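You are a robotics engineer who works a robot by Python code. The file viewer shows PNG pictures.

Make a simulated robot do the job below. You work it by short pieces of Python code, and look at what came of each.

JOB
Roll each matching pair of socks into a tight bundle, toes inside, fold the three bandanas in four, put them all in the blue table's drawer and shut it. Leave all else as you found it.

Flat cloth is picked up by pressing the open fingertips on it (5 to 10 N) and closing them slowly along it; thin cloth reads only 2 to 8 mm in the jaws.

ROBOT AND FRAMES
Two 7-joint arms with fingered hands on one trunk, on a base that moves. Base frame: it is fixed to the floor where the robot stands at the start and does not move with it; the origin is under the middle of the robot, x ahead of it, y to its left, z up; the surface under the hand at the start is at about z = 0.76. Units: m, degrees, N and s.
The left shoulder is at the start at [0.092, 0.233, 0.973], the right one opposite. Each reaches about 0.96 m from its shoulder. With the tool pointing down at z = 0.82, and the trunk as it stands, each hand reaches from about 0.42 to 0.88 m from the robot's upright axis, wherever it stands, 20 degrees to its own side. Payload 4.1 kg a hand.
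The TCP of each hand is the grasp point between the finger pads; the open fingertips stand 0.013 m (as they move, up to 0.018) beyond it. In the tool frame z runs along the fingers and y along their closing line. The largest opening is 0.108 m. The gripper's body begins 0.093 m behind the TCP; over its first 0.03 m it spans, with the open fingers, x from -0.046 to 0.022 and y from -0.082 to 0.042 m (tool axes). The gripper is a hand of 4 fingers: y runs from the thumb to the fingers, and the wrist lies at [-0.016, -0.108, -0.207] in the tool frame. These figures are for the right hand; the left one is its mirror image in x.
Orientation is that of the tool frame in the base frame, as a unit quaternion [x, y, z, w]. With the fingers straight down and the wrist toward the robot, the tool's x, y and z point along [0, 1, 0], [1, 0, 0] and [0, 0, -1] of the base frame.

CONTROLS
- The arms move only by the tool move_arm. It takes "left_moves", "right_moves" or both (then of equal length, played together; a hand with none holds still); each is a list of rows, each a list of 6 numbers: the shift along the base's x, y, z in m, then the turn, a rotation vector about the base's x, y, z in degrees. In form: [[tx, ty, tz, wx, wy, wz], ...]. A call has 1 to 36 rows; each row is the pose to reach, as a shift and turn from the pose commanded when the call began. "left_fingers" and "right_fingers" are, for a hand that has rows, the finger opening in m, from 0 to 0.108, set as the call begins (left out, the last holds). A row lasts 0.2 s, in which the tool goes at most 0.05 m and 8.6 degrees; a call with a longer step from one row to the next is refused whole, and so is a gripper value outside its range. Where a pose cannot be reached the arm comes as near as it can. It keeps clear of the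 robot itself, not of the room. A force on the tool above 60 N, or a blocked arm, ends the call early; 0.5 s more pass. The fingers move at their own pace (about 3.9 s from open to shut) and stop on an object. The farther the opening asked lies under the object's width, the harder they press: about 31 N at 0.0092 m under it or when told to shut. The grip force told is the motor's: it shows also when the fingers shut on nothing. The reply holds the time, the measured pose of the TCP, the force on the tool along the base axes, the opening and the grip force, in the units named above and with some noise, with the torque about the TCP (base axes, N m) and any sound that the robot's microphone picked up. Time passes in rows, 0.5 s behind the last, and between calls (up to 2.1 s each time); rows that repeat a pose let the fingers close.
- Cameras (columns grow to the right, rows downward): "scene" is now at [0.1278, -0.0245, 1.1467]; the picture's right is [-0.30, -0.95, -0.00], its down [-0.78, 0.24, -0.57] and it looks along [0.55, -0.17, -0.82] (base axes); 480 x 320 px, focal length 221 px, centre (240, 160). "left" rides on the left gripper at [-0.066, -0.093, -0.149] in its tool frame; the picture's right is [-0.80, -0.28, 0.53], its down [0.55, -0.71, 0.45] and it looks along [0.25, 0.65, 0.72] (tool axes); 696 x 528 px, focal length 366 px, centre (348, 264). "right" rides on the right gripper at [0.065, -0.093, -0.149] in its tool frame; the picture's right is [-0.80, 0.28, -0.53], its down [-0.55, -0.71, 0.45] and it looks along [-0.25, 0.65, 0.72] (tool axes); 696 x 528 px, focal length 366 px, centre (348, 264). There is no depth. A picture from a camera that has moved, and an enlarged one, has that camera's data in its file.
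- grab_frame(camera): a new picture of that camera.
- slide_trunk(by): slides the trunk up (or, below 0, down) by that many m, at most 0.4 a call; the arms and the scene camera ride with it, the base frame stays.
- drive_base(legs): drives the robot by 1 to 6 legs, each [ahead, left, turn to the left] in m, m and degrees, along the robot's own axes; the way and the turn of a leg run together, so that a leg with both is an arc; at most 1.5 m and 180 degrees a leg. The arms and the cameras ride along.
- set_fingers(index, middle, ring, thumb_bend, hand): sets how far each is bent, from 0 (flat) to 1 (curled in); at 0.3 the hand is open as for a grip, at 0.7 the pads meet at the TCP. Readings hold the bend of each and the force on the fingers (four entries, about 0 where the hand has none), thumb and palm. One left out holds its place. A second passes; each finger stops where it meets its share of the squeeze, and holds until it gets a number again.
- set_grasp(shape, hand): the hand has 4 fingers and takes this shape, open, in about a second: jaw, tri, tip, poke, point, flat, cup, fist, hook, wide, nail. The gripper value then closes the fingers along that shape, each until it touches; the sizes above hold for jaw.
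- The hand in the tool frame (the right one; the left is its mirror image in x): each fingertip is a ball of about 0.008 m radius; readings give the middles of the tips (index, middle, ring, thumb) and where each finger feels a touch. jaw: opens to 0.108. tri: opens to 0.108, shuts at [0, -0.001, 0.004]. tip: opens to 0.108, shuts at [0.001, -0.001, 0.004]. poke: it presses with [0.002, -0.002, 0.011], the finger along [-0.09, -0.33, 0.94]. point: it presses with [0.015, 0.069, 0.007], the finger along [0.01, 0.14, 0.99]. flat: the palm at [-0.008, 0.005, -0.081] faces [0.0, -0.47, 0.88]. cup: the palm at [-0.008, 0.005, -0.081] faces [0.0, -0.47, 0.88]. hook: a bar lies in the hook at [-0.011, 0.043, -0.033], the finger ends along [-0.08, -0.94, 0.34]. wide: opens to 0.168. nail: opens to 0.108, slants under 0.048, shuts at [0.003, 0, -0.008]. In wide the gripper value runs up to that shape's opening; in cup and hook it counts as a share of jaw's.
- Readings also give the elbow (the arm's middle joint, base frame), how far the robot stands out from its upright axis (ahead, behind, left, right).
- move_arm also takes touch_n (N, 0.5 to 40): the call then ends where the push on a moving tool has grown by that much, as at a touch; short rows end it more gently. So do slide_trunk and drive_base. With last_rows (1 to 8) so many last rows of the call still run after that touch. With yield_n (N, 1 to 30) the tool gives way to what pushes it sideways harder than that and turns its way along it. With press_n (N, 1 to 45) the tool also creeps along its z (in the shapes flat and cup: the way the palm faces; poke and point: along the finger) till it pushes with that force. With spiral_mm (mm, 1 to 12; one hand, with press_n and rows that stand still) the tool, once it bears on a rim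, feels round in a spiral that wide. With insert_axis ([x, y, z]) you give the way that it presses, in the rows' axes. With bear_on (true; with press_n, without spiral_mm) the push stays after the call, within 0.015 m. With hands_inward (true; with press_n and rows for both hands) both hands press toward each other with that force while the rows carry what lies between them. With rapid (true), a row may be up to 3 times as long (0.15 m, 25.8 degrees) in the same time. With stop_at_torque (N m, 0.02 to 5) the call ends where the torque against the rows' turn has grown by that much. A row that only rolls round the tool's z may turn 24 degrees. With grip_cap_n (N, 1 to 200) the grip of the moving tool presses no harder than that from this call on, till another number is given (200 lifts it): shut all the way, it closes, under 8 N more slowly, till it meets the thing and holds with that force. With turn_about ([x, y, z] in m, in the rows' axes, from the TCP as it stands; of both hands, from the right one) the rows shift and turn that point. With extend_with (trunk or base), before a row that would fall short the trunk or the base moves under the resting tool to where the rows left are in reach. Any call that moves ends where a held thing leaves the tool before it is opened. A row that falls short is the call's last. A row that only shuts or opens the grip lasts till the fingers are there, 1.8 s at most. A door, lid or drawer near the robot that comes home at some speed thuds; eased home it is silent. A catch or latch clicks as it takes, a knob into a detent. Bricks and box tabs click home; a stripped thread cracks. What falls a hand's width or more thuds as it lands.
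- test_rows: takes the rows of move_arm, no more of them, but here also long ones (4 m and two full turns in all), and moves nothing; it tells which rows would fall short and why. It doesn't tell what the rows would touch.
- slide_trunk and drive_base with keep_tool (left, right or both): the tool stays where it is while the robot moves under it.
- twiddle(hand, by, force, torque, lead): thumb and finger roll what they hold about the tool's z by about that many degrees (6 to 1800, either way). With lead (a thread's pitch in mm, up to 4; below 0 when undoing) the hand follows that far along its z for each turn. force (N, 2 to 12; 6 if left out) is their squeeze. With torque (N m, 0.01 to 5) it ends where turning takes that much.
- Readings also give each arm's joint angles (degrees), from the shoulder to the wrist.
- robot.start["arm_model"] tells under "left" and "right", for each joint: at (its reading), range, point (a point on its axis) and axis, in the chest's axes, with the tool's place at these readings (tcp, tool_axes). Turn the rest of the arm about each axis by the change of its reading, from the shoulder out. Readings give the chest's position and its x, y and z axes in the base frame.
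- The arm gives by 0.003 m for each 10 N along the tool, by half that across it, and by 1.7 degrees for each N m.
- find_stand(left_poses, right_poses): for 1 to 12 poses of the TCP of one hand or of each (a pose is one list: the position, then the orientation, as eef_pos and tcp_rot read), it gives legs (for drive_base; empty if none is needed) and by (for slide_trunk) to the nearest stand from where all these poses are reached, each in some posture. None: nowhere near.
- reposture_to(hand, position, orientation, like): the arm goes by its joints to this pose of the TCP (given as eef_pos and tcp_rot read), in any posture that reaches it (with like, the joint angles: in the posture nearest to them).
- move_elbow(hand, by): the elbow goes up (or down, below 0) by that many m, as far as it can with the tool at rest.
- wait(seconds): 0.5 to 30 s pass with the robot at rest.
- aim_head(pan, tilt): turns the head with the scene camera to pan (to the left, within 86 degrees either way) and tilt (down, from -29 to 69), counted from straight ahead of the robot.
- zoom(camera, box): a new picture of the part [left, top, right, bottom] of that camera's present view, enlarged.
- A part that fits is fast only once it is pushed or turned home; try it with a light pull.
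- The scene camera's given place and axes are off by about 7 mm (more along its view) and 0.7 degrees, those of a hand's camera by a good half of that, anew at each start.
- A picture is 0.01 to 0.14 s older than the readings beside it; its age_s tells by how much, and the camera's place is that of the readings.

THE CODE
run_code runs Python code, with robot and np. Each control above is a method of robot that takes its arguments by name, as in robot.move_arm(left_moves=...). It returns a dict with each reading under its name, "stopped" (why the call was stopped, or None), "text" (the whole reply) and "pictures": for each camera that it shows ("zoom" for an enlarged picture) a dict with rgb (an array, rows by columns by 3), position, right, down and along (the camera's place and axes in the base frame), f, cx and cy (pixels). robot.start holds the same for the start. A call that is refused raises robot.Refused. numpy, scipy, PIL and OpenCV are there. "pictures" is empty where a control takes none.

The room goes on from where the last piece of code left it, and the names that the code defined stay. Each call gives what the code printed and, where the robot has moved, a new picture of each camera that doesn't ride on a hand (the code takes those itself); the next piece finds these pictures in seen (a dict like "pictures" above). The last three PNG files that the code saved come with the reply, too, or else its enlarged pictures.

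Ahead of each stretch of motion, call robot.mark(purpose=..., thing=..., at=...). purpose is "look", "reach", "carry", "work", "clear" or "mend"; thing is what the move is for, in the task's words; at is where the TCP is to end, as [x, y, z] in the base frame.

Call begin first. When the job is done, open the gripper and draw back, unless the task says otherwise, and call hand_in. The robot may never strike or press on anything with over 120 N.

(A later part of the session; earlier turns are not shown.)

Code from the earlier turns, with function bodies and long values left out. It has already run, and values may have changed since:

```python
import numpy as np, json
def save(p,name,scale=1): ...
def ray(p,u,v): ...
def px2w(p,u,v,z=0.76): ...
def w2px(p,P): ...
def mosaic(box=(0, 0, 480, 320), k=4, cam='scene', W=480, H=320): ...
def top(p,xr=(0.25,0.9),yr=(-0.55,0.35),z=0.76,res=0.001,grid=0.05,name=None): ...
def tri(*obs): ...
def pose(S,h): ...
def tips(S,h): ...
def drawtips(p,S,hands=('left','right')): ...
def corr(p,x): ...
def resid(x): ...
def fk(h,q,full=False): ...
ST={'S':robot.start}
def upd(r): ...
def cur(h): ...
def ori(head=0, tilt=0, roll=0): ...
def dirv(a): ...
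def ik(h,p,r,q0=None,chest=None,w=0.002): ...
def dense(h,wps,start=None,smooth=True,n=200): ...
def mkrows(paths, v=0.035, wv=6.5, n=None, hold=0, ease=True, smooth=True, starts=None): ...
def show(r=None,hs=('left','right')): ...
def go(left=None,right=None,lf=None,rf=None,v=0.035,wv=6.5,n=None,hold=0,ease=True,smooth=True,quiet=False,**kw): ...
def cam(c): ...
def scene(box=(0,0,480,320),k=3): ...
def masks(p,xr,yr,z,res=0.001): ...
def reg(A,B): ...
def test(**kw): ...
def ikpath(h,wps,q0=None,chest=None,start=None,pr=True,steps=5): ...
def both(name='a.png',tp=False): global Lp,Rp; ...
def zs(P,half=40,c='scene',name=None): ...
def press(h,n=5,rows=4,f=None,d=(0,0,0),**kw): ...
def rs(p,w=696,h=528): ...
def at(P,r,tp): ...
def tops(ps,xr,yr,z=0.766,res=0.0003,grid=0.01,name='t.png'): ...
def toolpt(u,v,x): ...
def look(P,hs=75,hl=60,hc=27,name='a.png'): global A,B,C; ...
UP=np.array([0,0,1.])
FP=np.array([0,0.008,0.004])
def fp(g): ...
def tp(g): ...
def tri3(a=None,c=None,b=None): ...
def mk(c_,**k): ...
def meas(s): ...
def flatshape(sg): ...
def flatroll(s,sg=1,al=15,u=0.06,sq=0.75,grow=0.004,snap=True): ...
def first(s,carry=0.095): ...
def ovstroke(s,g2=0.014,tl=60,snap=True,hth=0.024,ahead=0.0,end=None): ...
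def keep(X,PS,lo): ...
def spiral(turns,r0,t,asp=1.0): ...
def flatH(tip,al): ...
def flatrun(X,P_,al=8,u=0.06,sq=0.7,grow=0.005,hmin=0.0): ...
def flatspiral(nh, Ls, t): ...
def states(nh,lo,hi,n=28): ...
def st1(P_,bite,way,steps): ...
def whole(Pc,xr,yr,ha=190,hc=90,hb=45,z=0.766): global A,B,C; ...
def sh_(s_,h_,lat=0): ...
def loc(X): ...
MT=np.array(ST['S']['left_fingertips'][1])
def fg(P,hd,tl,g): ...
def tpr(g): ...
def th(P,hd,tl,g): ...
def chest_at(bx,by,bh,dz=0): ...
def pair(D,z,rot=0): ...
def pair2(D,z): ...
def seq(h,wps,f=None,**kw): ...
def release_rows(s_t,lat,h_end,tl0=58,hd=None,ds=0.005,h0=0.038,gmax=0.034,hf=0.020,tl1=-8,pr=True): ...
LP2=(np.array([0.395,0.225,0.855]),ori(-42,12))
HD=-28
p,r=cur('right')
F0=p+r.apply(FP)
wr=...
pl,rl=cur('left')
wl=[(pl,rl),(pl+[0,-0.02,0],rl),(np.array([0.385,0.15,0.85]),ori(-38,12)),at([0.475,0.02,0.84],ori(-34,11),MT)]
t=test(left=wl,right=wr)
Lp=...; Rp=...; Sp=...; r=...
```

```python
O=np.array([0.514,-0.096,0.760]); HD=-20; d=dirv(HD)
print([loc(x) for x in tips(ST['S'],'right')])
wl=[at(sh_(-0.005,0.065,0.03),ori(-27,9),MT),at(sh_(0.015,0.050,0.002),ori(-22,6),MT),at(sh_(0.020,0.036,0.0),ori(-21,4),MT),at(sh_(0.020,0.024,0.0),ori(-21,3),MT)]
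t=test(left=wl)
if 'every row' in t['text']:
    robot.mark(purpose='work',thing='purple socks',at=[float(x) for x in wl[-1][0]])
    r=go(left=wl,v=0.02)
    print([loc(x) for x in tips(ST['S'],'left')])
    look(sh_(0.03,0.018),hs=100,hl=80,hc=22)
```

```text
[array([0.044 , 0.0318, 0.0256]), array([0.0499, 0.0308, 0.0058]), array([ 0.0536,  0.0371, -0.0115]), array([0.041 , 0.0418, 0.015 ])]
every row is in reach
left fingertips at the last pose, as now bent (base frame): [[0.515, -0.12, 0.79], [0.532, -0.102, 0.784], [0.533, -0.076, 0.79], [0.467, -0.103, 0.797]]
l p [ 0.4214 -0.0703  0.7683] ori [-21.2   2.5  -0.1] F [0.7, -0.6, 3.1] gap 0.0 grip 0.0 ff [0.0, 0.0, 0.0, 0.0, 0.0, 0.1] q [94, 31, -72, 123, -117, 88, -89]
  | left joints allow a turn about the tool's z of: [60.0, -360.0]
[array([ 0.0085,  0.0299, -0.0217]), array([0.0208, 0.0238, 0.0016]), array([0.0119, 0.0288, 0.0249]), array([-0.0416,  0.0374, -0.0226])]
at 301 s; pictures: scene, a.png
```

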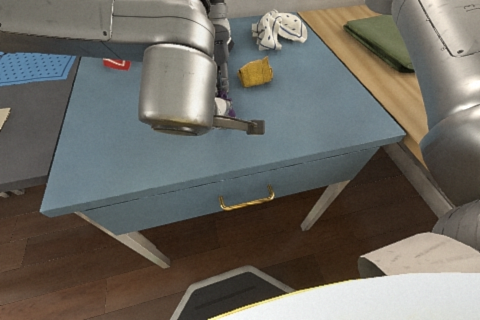

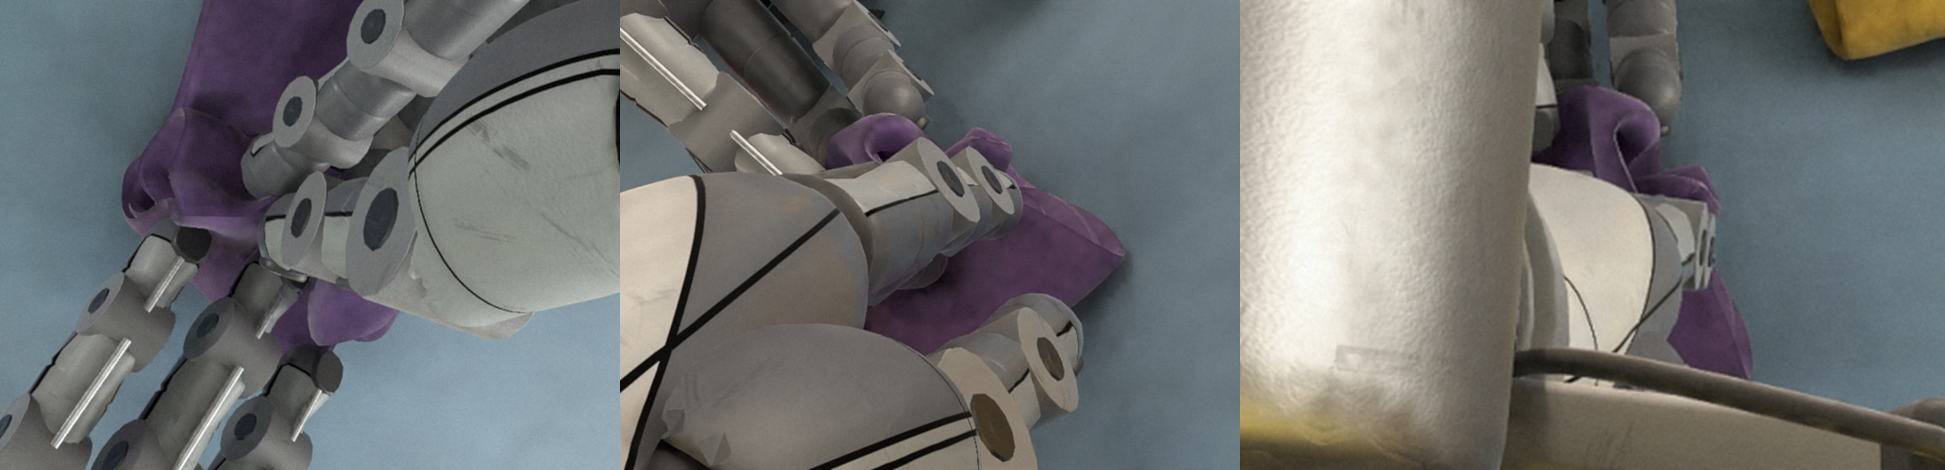

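```python
p,r=cur('right'); F0=p+r.apply(FP); dd=dirv(-8)
wr=[fg(F0+dd*0.003-UP*0.002,-8,58,0.012),fg(F0+dd*0.012-UP*0.003,-8,57,0.026),fg(F0+dd*0.034+UP*0.001,-8,54,0.032),fg(F0+dd*0.046+UP*0.024,-8,48,0.032)]
robot.mark(purpose='clear',thing='purple socks',at=[float(x) for x in wr[-1][0]])
r=go(right=wr,rf=0.032,v=0.009,wv=3,ease=False)
look(sh_(0.03,0.018),hs=110,hl=80,hc=22)
Rp=zs([0.57,-0.093,0.78],220,'right'); Lp=zs([0.55,-0.11,0.78],120,'left')
tops([Rp,Lp],(0.47,0.69),(-0.19,-0.01),z=0.772,res=0.0003,grid=0.02)
```

```text
r p [ 0.5972 -0.1024  0.8339] ori [-8.  48.1  0.4] F [-0.8, 2.7, -1.4] gap 0.0323 grip 0.1 ff [0.0, 0.0, 0.0, 0.0, 0.0, 0.0] q [100, 46, -96, 69, -60, 89, -134]
  | right joints allow a turn about the tool's z of: [70.0, -40.0]
at 303 s; pictures: scene, a.png, t.png
```

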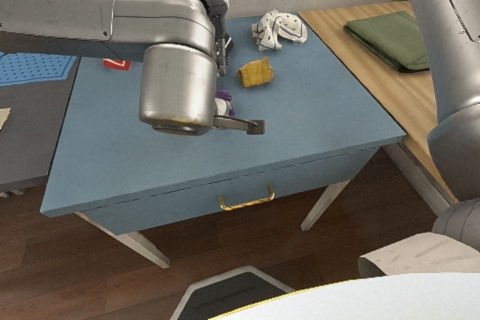

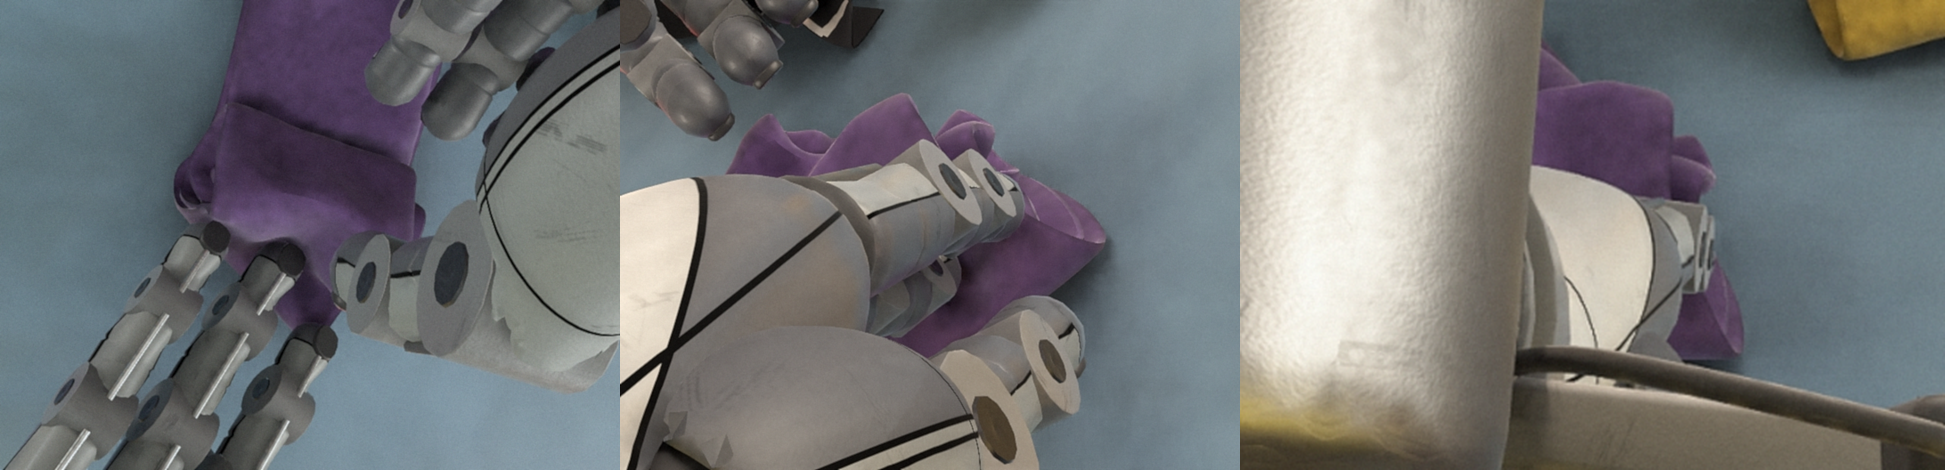

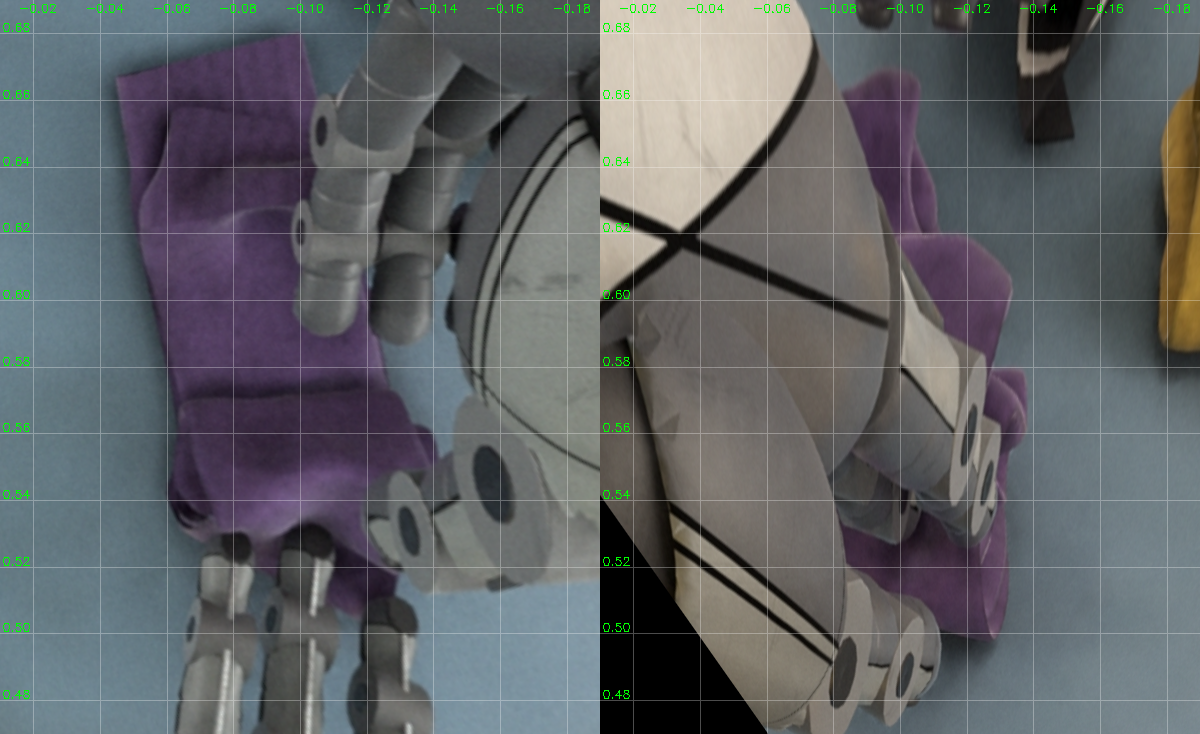

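```python
O=np.array([0.513,-0.096,0.760]); HD=-8; d=dirv(HD); G=0.038
wr=[fg(sh_(0.075,0.060,0.002),HD,46,G),fg(sh_(0.052,0.056,0.002),HD,45,G),fg(sh_(0.048,0.033,0.002),HD,45,G)]
robot.mark(purpose='work',thing='purple socks',at=[float(x) for x in wr[-1][0]])
r=go(right=wr,rf=G,v=0.014,ease=False)
LP3=(np.array([0.41,0.19,0.855]),ori(-42,12))
wl=[at(sh_(0.005,0.042,0.003),ori(-23,5),MT),at(sh_(-0.03,0.065,0.06),ori(-30,9),MT),(np.array([0.39,0.12,0.845]),ori(-38,12)),LP3,LP3]
wr=[fg(sh_(0.048,0.033,0.002),HD,45,G),fg(sh_(0.047,0.033,0.002),HD,38,G),fg(sh_(0.045,0.033,0.002),HD,20,G),fg(sh_(0.042,0.033,0.002),HD,0,G),fg(sh_(0.039,0.033,0.002),HD,-23,G)]
t=test(left=wl,right=wr)
if 'every row' in t['text']:
    robot.mark(purpose='reach',thing='purple socks',at=[float(x) for x in wr[-1][0]])
    r=go(left=wl,right=wr,v=0.04,wv=7.5,ease=False)
    print([loc(x) for x in tips(ST['S'],'right')])
    look(sh_(0.025,0.018),hs=100,hl=50,hc=22)
```

```text
r p [ 0.5447 -0.0978  0.8154] ori [-8.1 45.1 -0.3] F [0.5, 3.0, -0.7] gap 0.0372 grip 0.2 ff [0.1, 0.1, 0.0, 0.0, 0.0, 0.0] q [101, 51, -96, 85, -63, 82, -124]
  | right joints allow a turn about the tool's z of: [90.0, -50.0]
every row is in reach
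left fingertips at the last pose, as now bent (base frame): [[0.481, 0.109, 0.86], [0.503, 0.12, 0.853], [0.514, 0.143, 0.86], [0.444, 0.14, 0.875]]
right fingertips at the last pose, as now bent (base frame): [[0.553, -0.091, 0.793], [0.551, -0.109, 0.792], [0.547, -0.127, 0.796], [0.502, -0.094, 0.773]]
l p [0.4095 0.1899 0.8562] ori [-41.6  11.7   0.1] F [-1.1, 1.7, 0.4] gap 0.0 grip 0.1 ff [0.1, 0.1, 0.1, 0.1, 0.0, 0.1] q [78, 82, -55, 130, -82, 73, -152]
r p [ 0.5255 -0.0947  0.7858] ori [ -7.7 -22.7  -0.4] F [-1.9, 2.0, 0.9] gap 0.0374 grip 0.0 ff [0.0, 0.0, 0.1, 0.0, 0.0, 0.0] q [114, 43, -104, 135, -134, 91, -50]
  | left joints allow a turn about the tool's z of: [10.0, -350.0] | right joints allow a turn about the tool's z of: [270.0, -140.0]
[array([0.0385, 0.0329, 0.0108]), array([ 0.0386,  0.032 , -0.0072]), array([ 0.0375,  0.0356, -0.0246]), array([-0.012 ,  0.0123,  0.0013])]
at 308 s; pictures: scene, a.png
```

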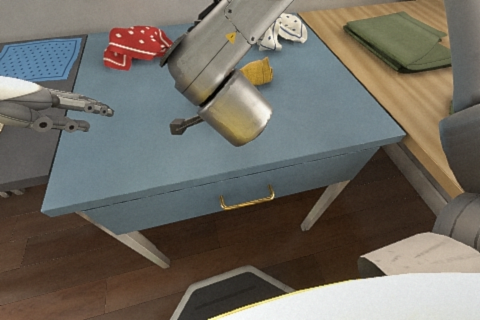

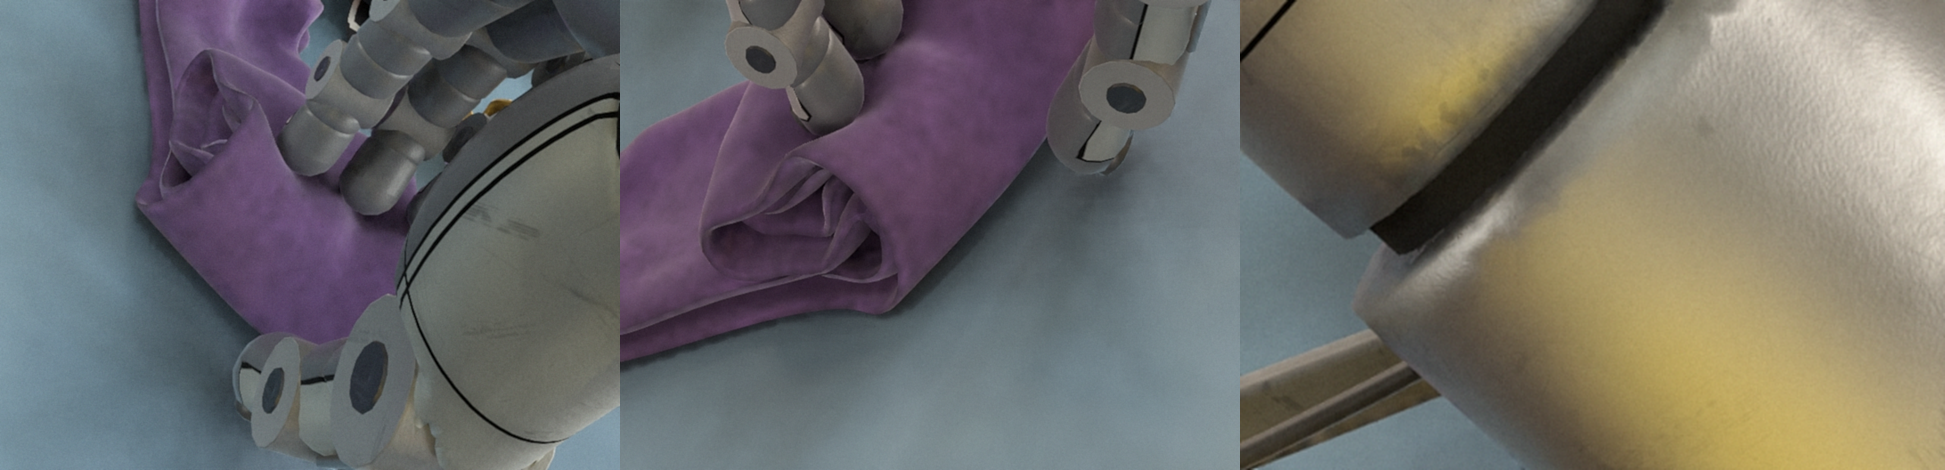

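```python
wr=[th(sh_(-0.002,0.012,0.001),HD,-23,0.026),th(sh_(0.008,0.0125,0.001),HD,-23,0.014),th(sh_(0.018,0.013,0.001),HD,-24,0.004)]
robot.mark(purpose='reach',thing='purple socks',at=[float(x) for x in wr[-1][0]])
r=go(right=wr,rf=0.0,n=7,ease=False,hold=1,grip_cap_n=12)
print([loc(x) for x in tips(ST['S'],'right')])
look(sh_(0.025,0.018),hs=100,hl=50,hc=22,name='a0.png')
p,r=cur('right'); F0=p+r.apply(FP); print(F0)
wr=[at([0.553,-0.099,0.800],ori(-7,0),FP),at([0.572,-0.098,0.812],ori(-2,24),FP),at([0.599,-0.094,0.810],ori(4,45),FP),at([0.620,-0.089,0.798],ori(9,57),FP)]
pl,rl=cur('left')
wl=[(pl,rl),(pl+[0,-0.02,0],rl),(np.array([0.41,0.13,0.85]),ori(-38,12)),at([0.52,0.02,0.84],ori(-34,11),MT)]
t=test(left=wl,right=wr)
if 'every row' in t['text']:
    robot.mark(purpose='work',thing='purple socks',at=[float(x) for x in wr[-1][0]])
    r=go(left=wl,right=wr,v=0.03,wv=6)
    look([0.60,-0.093,0.78],hs=110,hl=70,hc=22)
    Rp=zs([0.61,-0.093,0.78],200,'right'); Sp=zs([0.61,-0.093,0.78],36); Lp=cam('left')
    tops([Rp,Lp,Sp],(0.52,0.72),(-0.18,-0.02),z=0.766,res=0.0003,grid=0.02)
```

```text
r p [ 0.5394 -0.0968  0.782 ] ori [ -8.5 -24.3   0.4] F [-2.7, 0.1, 6.2] gap 0.0 grip 11.9 ff [0.1, 0.1, 0.0, 0.1, 0.0, 0.0] q [113, 43, -105, 134, -136, 91, -49]
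  | right joints allow a turn about the tool's z of: [280.0, -140.0]
[array([0.0321, 0.0188, 0.0137]), array([ 0.0323,  0.0195, -0.0074]), array([ 0.0267,  0.0202, -0.0255]), array([0.0185, 0.0126, 0.004 ])]
[ 0.5482 -0.0981  0.7816]
every row is in reach
left fingertips at the last pose, as now bent (base frame): [[0.499, 0.006, 0.846], [0.52, 0.02, 0.84], [0.527, 0.043, 0.846], [0.457, 0.031, 0.861]]
right fingertips at the last pose, as now bent (base frame): [[0.616, -0.081, 0.799], [0.619, -0.1, 0.798], [0.623, -0.118, 0.804], [0.609, -0.091, 0.811]]
l p [0.4169 0.0749 0.8414] ori [-34.2  11.    0. ] F [-1.3, 1.4, 1.3] gap 0.0 grip 0.0 ff [0.0, 0.0, 0.1, 0.1, 0.1, 0.0] q [88, 59, -61, 128, -94, 80, -124]
r p [ 0.6192 -0.0895  0.8049] ori [ 9.1 57.  -0. ] F [0.1, 2.4, -2.0] gap 0.0 grip 12.3 ff [0.1, 0.0, 0.0, 0.0, 0.0, 0.1] q [98, 33, -100, 48, -57, 99, -158]
  | left joints allow a turn about the tool's z of: [30.0, -340.0] | right joints allow a turn about the tool's z of: [60.0, -10.0]
at 315 s; pictures: scene, a0.png, a.png, t.png
```

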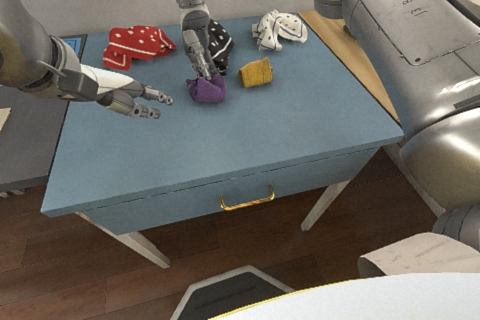

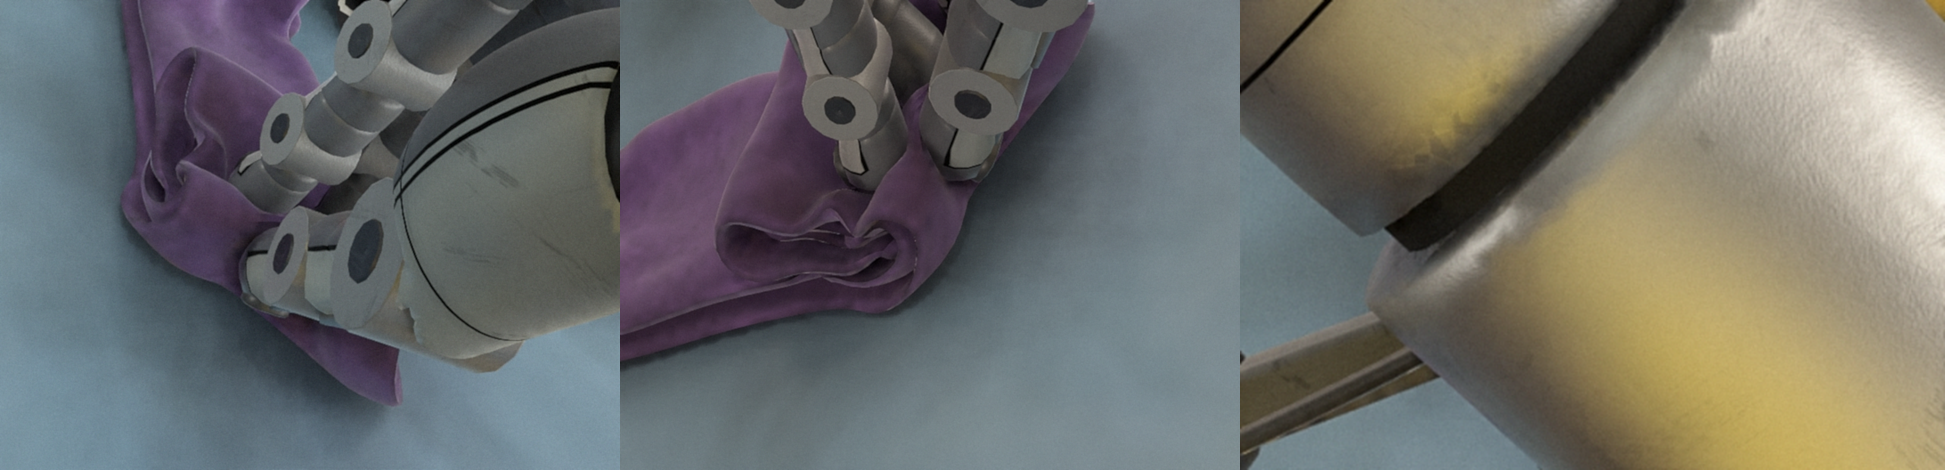

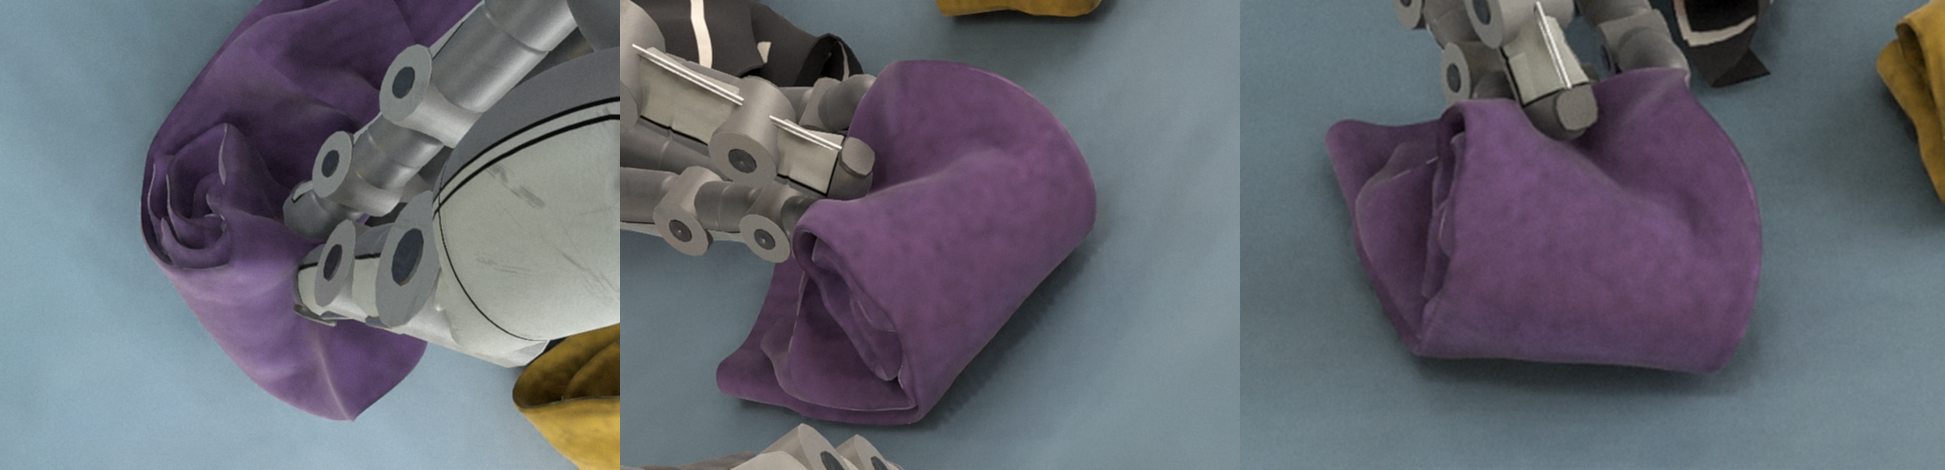

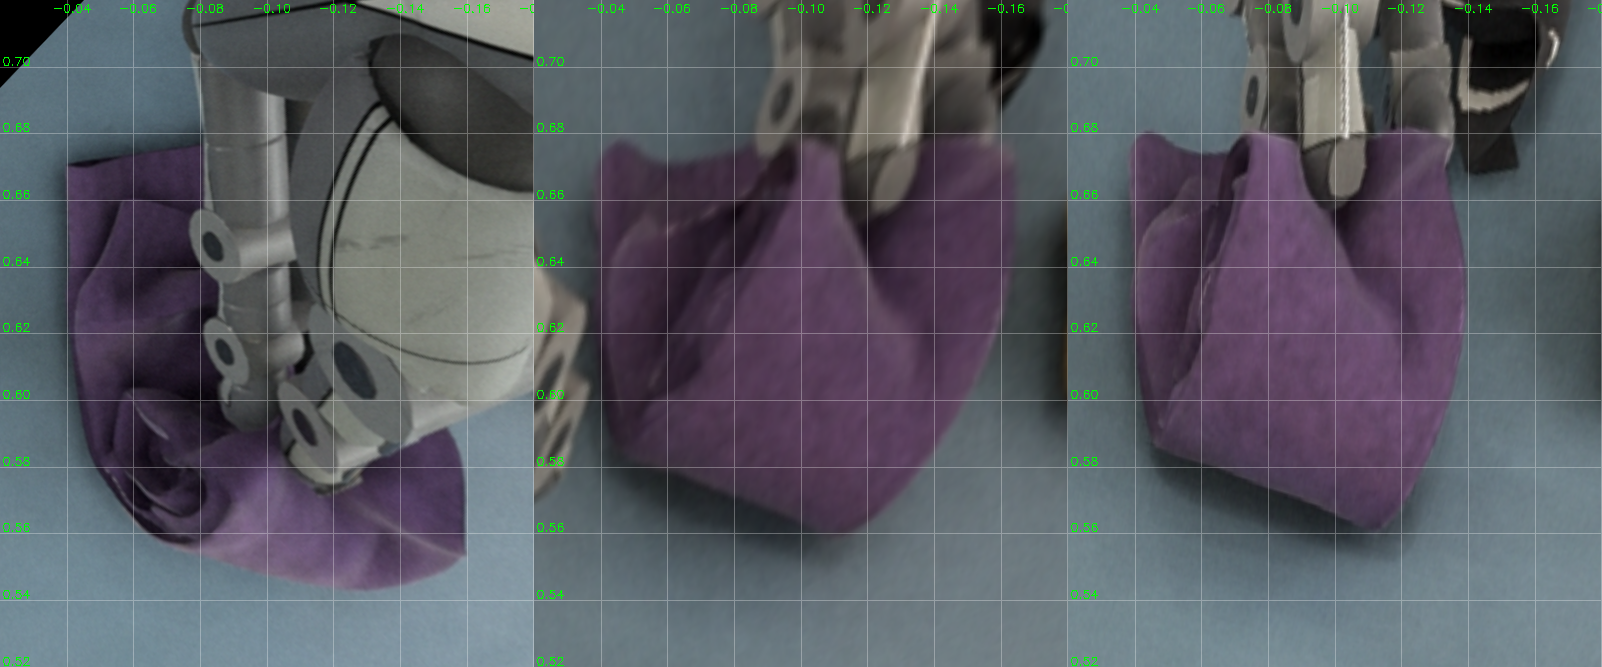

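```python
O=np.array([0.574,-0.080,0.760]); HD=-10; d=dirv(HD)
wl=[at(sh_(-0.005,0.070,0.03),ori(-24,8),MT),at(sh_(0.016,0.056,0.0),ori(-16,4),MT),at(sh_(0.023,0.042,-0.002),ori(-14,2),MT),at(sh_(0.024,0.031,-0.002),ori(-14,1),MT)]
wr=[at([0.622,-0.088,0.798],ori(9,57),FP),at([0.626,-0.086,0.797],ori(10,57),FP),at([0.630,-0.085,0.796],ori(10,57),FP),at([0.631,-0.085,0.795],ori(10,57),FP)]
t=test(left=wl,right=wr)
if 'every row' in t['text']:
    robot.mark(purpose='work',thing='purple socks',at=[float(x) for x in wl[-1][0]])
    r=go(left=wl,right=wr,v=0.02)
    p,r=cur('right'); F0=p+r.apply(FP); dd=dirv(9); G=0.05
    wr=[fg(F0+dd*0.003-UP*0.002,9,57,0.012),fg(F0+dd*0.014-UP*0.003,9,56,0.028),fg(F0+dd*0.036+UP*0.002,8,52,0.042),fg(F0+dd*0.046+UP*0.024,6,44,G)]
    robot.mark(purpose='clear',thing='purple socks',at=[float(x) for x in wr[-1][0]])
    r=go(right=wr,rf=G,v=0.009,wv=3,ease=False)
    look([0.61,-0.085,0.78],hs=120,hl=80,hc=22)
    Rp=zs([0.61,-0.093,0.78],200,'right'); Lp=zs([0.61,-0.10,0.78],120,'left')
    tops([Rp,Lp],(0.54,0.72),(-0.18,-0.02),z=0.775,res=0.0003,grid=0.02)
```

```text
every row is in reach
left fingertips at the last pose, as now bent (base frame): [[0.581, -0.105, 0.796], [0.597, -0.084, 0.79], [0.595, -0.06, 0.795], [0.531, -0.095, 0.802]]
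right fingertips at the last pose, as now bent (base frame): [[0.625, -0.076, 0.799], [0.629, -0.095, 0.799], [0.634, -0.113, 0.803], [0.62, -0.086, 0.81]]
l p [ 0.4829 -0.0698  0.7717] ori [-14.    0.9  -0. ] F [-0.2, 1.3, 3.0] gap 0.0 grip 0.0 ff [0.1, 0.1, 0.0, 0.0, 0.0, 0.0] q [94, 32, -73, 115, -119, 87, -91]
r p [ 0.6302 -0.0856  0.8035] ori [ 9.8 57.1 -0. ] F [-2.7, 1.7, -3.5] gap 0.0 grip 11.4 ff [0.0, 0.0, 0.0, 0.0, 0.0, 0.1] q [98, 30, -100, 43, -57, 100, -161]
  | left joints allow a turn about the tool's z of: [60.0, -350.0] | right joints allow a turn about the tool's z of: [50.0, -10.0]
r p [ 0.6563 -0.0806  0.8451] ori [ 6.5 43.9  0.7] F [-0.9, 3.2, -1.8] gap 0.0496 grip 0.0 ff [0.0, 0.0, 0.1, 0.0, 0.1, 0.0] q [103, 36, -100, 51, -59, 90, -155]
  | right joints allow a turn about the tool's z of: [60.0, -20.0]
at 320 s; pictures: scene, a.png, t.png
```

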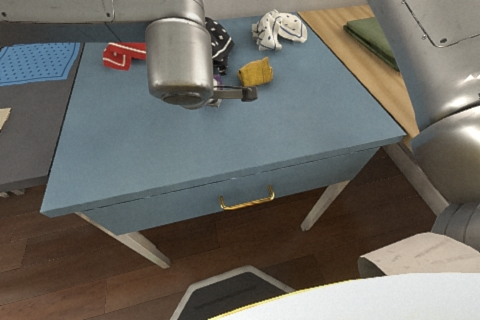

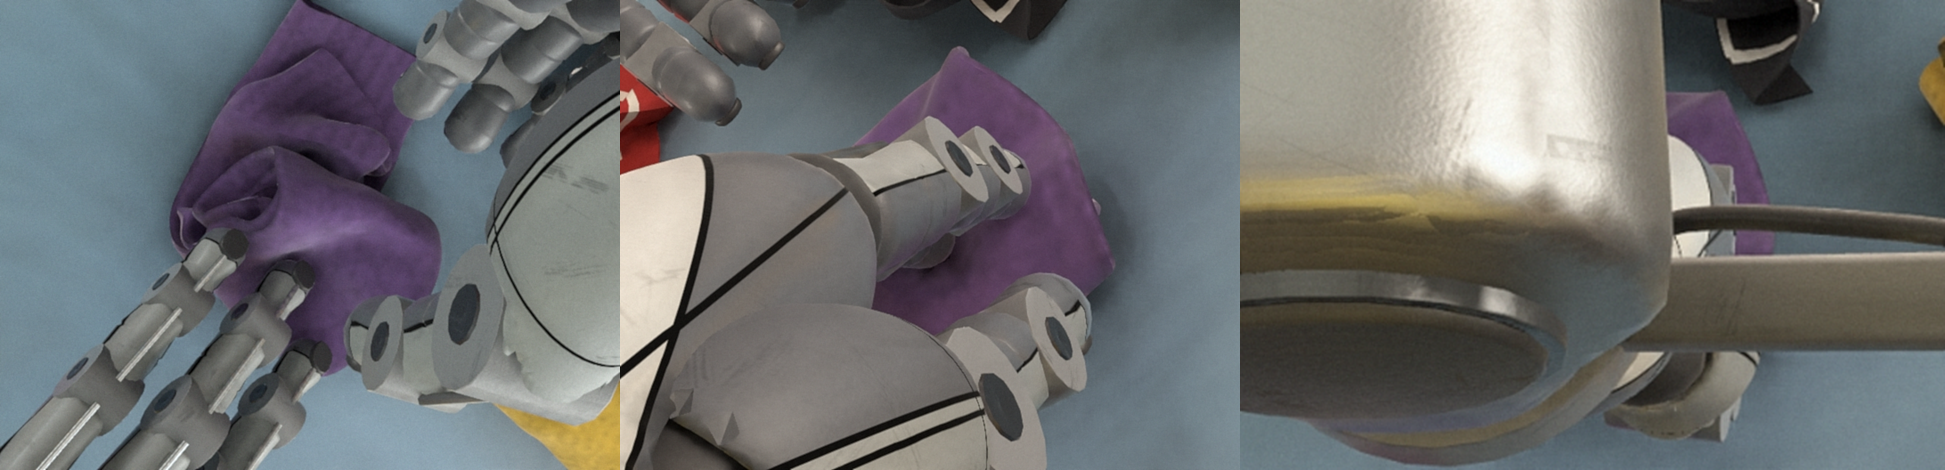

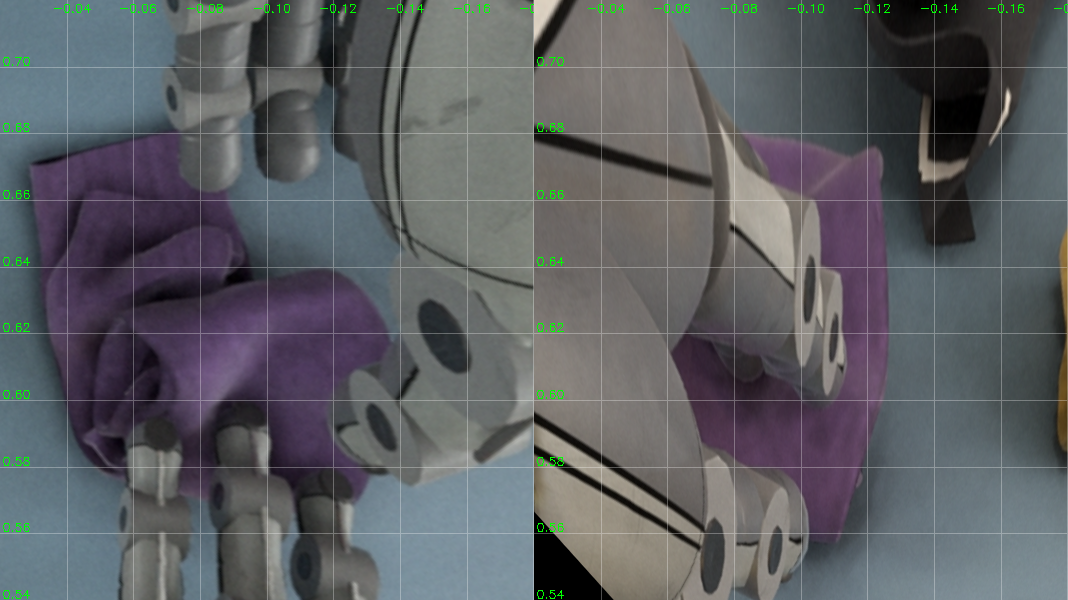

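```python
O=np.array([0.572,-0.086,0.760]); HD=2; d=dirv(HD); G=0.042
wr=[fg(sh_(0.080,0.066,0.0),HD+3,44,G),fg(sh_(0.054,0.064,0.0),HD,44,G),fg(sh_(0.049,0.040,0.0),HD,44,G)]
robot.mark(purpose='work',thing='purple socks',at=[float(x) for x in wr[-1][0]])
r=go(right=wr,rf=G,v=0.014,ease=False)
LP3=(np.array([0.43,0.19,0.855]),ori(-42,12))
wl=[at(sh_(0.008,0.050,0.003),ori(-16,3),MT),at(sh_(-0.02,0.07,0.06),ori(-26,8),MT),(np.array([0.43,0.12,0.845]),ori(-37,12)),LP3,LP3]
wr=[fg(sh_(0.049,0.040,0.0),HD,44,G),fg(sh_(0.048,0.039,0.0),HD,38,G),fg(sh_(0.046,0.038,0.0),HD,20,G),fg(sh_(0.043,0.037,0.0),HD,0,G),fg(sh_(0.040,0.036,0.0),HD,-24,G)]
t=test(left=wl,right=wr)
if 'every row' in t['text']:
    robot.mark(purpose='reach',thing='purple socks',at=[float(x) for x in wr[-1][0]])
    r=go(left=wl,right=wr,v=0.04,wv=7.5,ease=False)
    print([loc(x) for x in tips(ST['S'],'right')])
    look(sh_(0.03,0.018),hs=110,hl=45,hc=22)
```

```text
r p [ 0.6024 -0.085   0.8225] ori [ 2.  44.1 -0.5] F [-0.7, 2.9, 0.6] gap 0.0426 grip 0.0 ff [0.1, 0.1, 0.1, 0.0, 0.1, 0.1] q [103, 43, -99, 69, -61, 85, -142]
  | right joints allow a turn about the tool's z of: [80.0, -30.0]
every row is in reach
left fingertips at the last pose, as now bent (base frame): [[0.502, 0.111, 0.859], [0.524, 0.122, 0.852], [0.536, 0.145, 0.86], [0.464, 0.142, 0.874]]
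right fingertips at the last pose, as now bent (base frame): [[0.611, -0.076, 0.796], [0.612, -0.095, 0.796], [0.612, -0.113, 0.799], [0.558, -0.088, 0.774]]
l p [0.4295 0.1915 0.8551] ori [-41.8  11.9   0.1] F [-0.7, 0.3, 0.4] gap 0.0 grip 0.1 ff [0.0, 0.0, 0.0, 0.1, 0.0, 0.0] q [79, 81, -57, 127, -83, 73, -156]
r p [ 0.5836 -0.085   0.7882] ori [  2.2 -24.2   0.2] F [-0.3, 1.4, 0.5] gap 0.0426 grip 0.0 ff [0.0, 0.0, 0.0, 0.0, 0.0, 0.0] q [112, 49, -106, 129, -143, 76, -61]
  | left joints allow a turn about the tool's z of: [10.0, -350.0] | right joints allow a turn about the tool's z of: [290.0, -130.0]
[array([0.0395, 0.0365, 0.0096]), array([ 0.039 ,  0.0359, -0.0092]), array([ 0.0387,  0.0397, -0.0277]), array([-0.0134,  0.014 , -0.0011])]
at 325 s; pictures: scene, a.png
```

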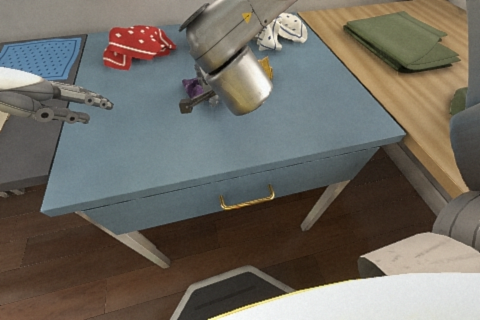

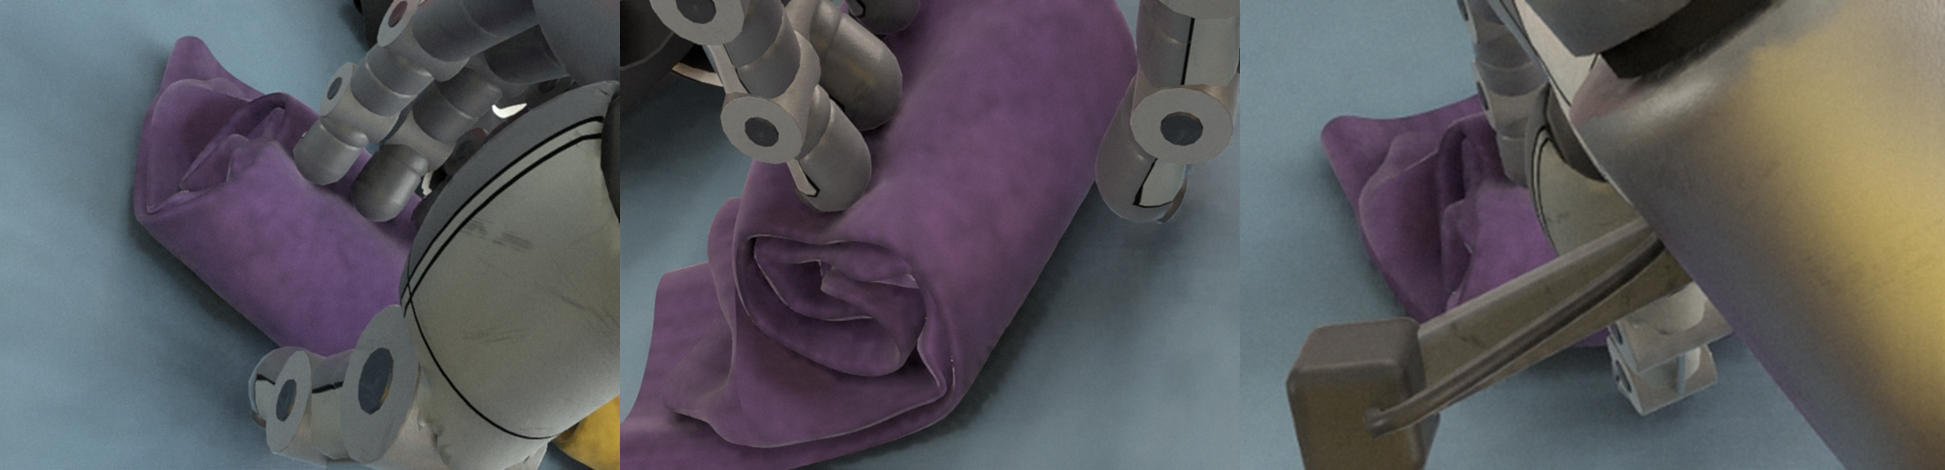

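```python
wr=[th(sh_(-0.004,0.012,0.001),HD,-24,0.031),th(sh_(0.005,0.0125,0.001),HD,-24,0.020),th(sh_(0.013,0.013,0.001),HD,-24,0.010)]
robot.mark(purpose='reach',thing='purple socks',at=[float(x) for x in wr[-1][0]])
r=go(right=wr,rf=0.0,n=7,ease=False,hold=1,grip_cap_n=8)
print([loc(x) for x in tips(ST['S'],'right')])
look(sh_(0.03,0.018),hs=110,hl=45,hc=22,name='a0.png')
p,r=cur('right'); F0=p+r.apply(FP); print(F0)
wr=[at([0.592,-0.088,0.793],ori(3,-4),FP),at([0.588,-0.088,0.801],ori(5,20),FP),at([0.594,-0.087,0.802],ori(7,42),FP),at([0.604,-0.085,0.797],ori(8,58),FP)]
pl,rl=cur('left')
wl=[(pl,rl),(pl+[0,-0.01,0],rl),(np.array([0.42,0.14,0.85]),ori(-39,12)),at([0.515,0.035,0.84],ori(-36,11),MT)]
t=test(left=wl,right=wr)
if 'every row' in t['text']:
    robot.mark(purpose='work',thing='purple socks',at=[float(x) for x in wr[-1][0]])
    r=go(left=wl,right=wr,v=0.03,wv=6)
    look([0.585,-0.085,0.78],hs=110,hl=60,hc=22)
    Rp=zs([0.59,-0.085,0.78],200,'right'); Sp=zs([0.59,-0.085,0.78],36); Lp=cam('left')
    tops([Rp,Lp,Sp],(0.50,0.68),(-0.17,-0.01),z=0.766,res=0.0003,grid=0.02)
```

```text
r p [ 0.596  -0.0828  0.7839] ori [  1.7 -24.3   0.1] F [-1.9, 0.3, 7.8] gap 0.0022 grip 7.8 ff [0.1, 0.1, 0.0, 0.0, 0.0, 0.0] q [111, 48, -106, 127, -143, 76, -62]
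  | right joints allow a turn about the tool's z of: [290.0, -130.0]
[array([0.0316, 0.022 , 0.0118]), array([ 0.0338,  0.0234, -0.0069]), array([ 0.026 ,  0.024 , -0.0252]), array([0.0108, 0.0147, 0.002 ])]
[ 0.6049 -0.0825  0.7835]
every row is in reach
left fingertips at the last pose, as now bent (base frame): [[0.494, 0.022, 0.847], [0.514, 0.035, 0.84], [0.525, 0.059, 0.848], [0.453, 0.049, 0.862]]
right fingertips at the last pose, as now bent (base frame): [[0.6, -0.076, 0.795], [0.603, -0.094, 0.793], [0.607, -0.113, 0.801], [0.591, -0.087, 0.814]]
l p [0.414  0.0944 0.8416] ori [-36.1  11.2  -0.1] F [-1.0, 3.0, 0.7] gap 0.0 grip 0.1 ff [0.0, 0.0, 0.0, 0.1, 0.1, 0.0] q [88, 63, -62, 130, -92, 78, -128]
r p [ 0.6028 -0.0854  0.8027] ori [ 8.3 58.5  0.1] F [-0.4, 3.0, -2.8] gap 0.0 grip 7.8 ff [0.0, 0.1, 0.0, 0.0, 0.1, 0.1] q [100, 34, -105, 53, -52, 96, -156]
  | left joints allow a turn about the tool's z of: [30.0, -340.0] | right joints allow a turn about the tool's z of: [60.0, -20.0]
at 333 s; pictures: scene, a0.png, a.png, t.png
```

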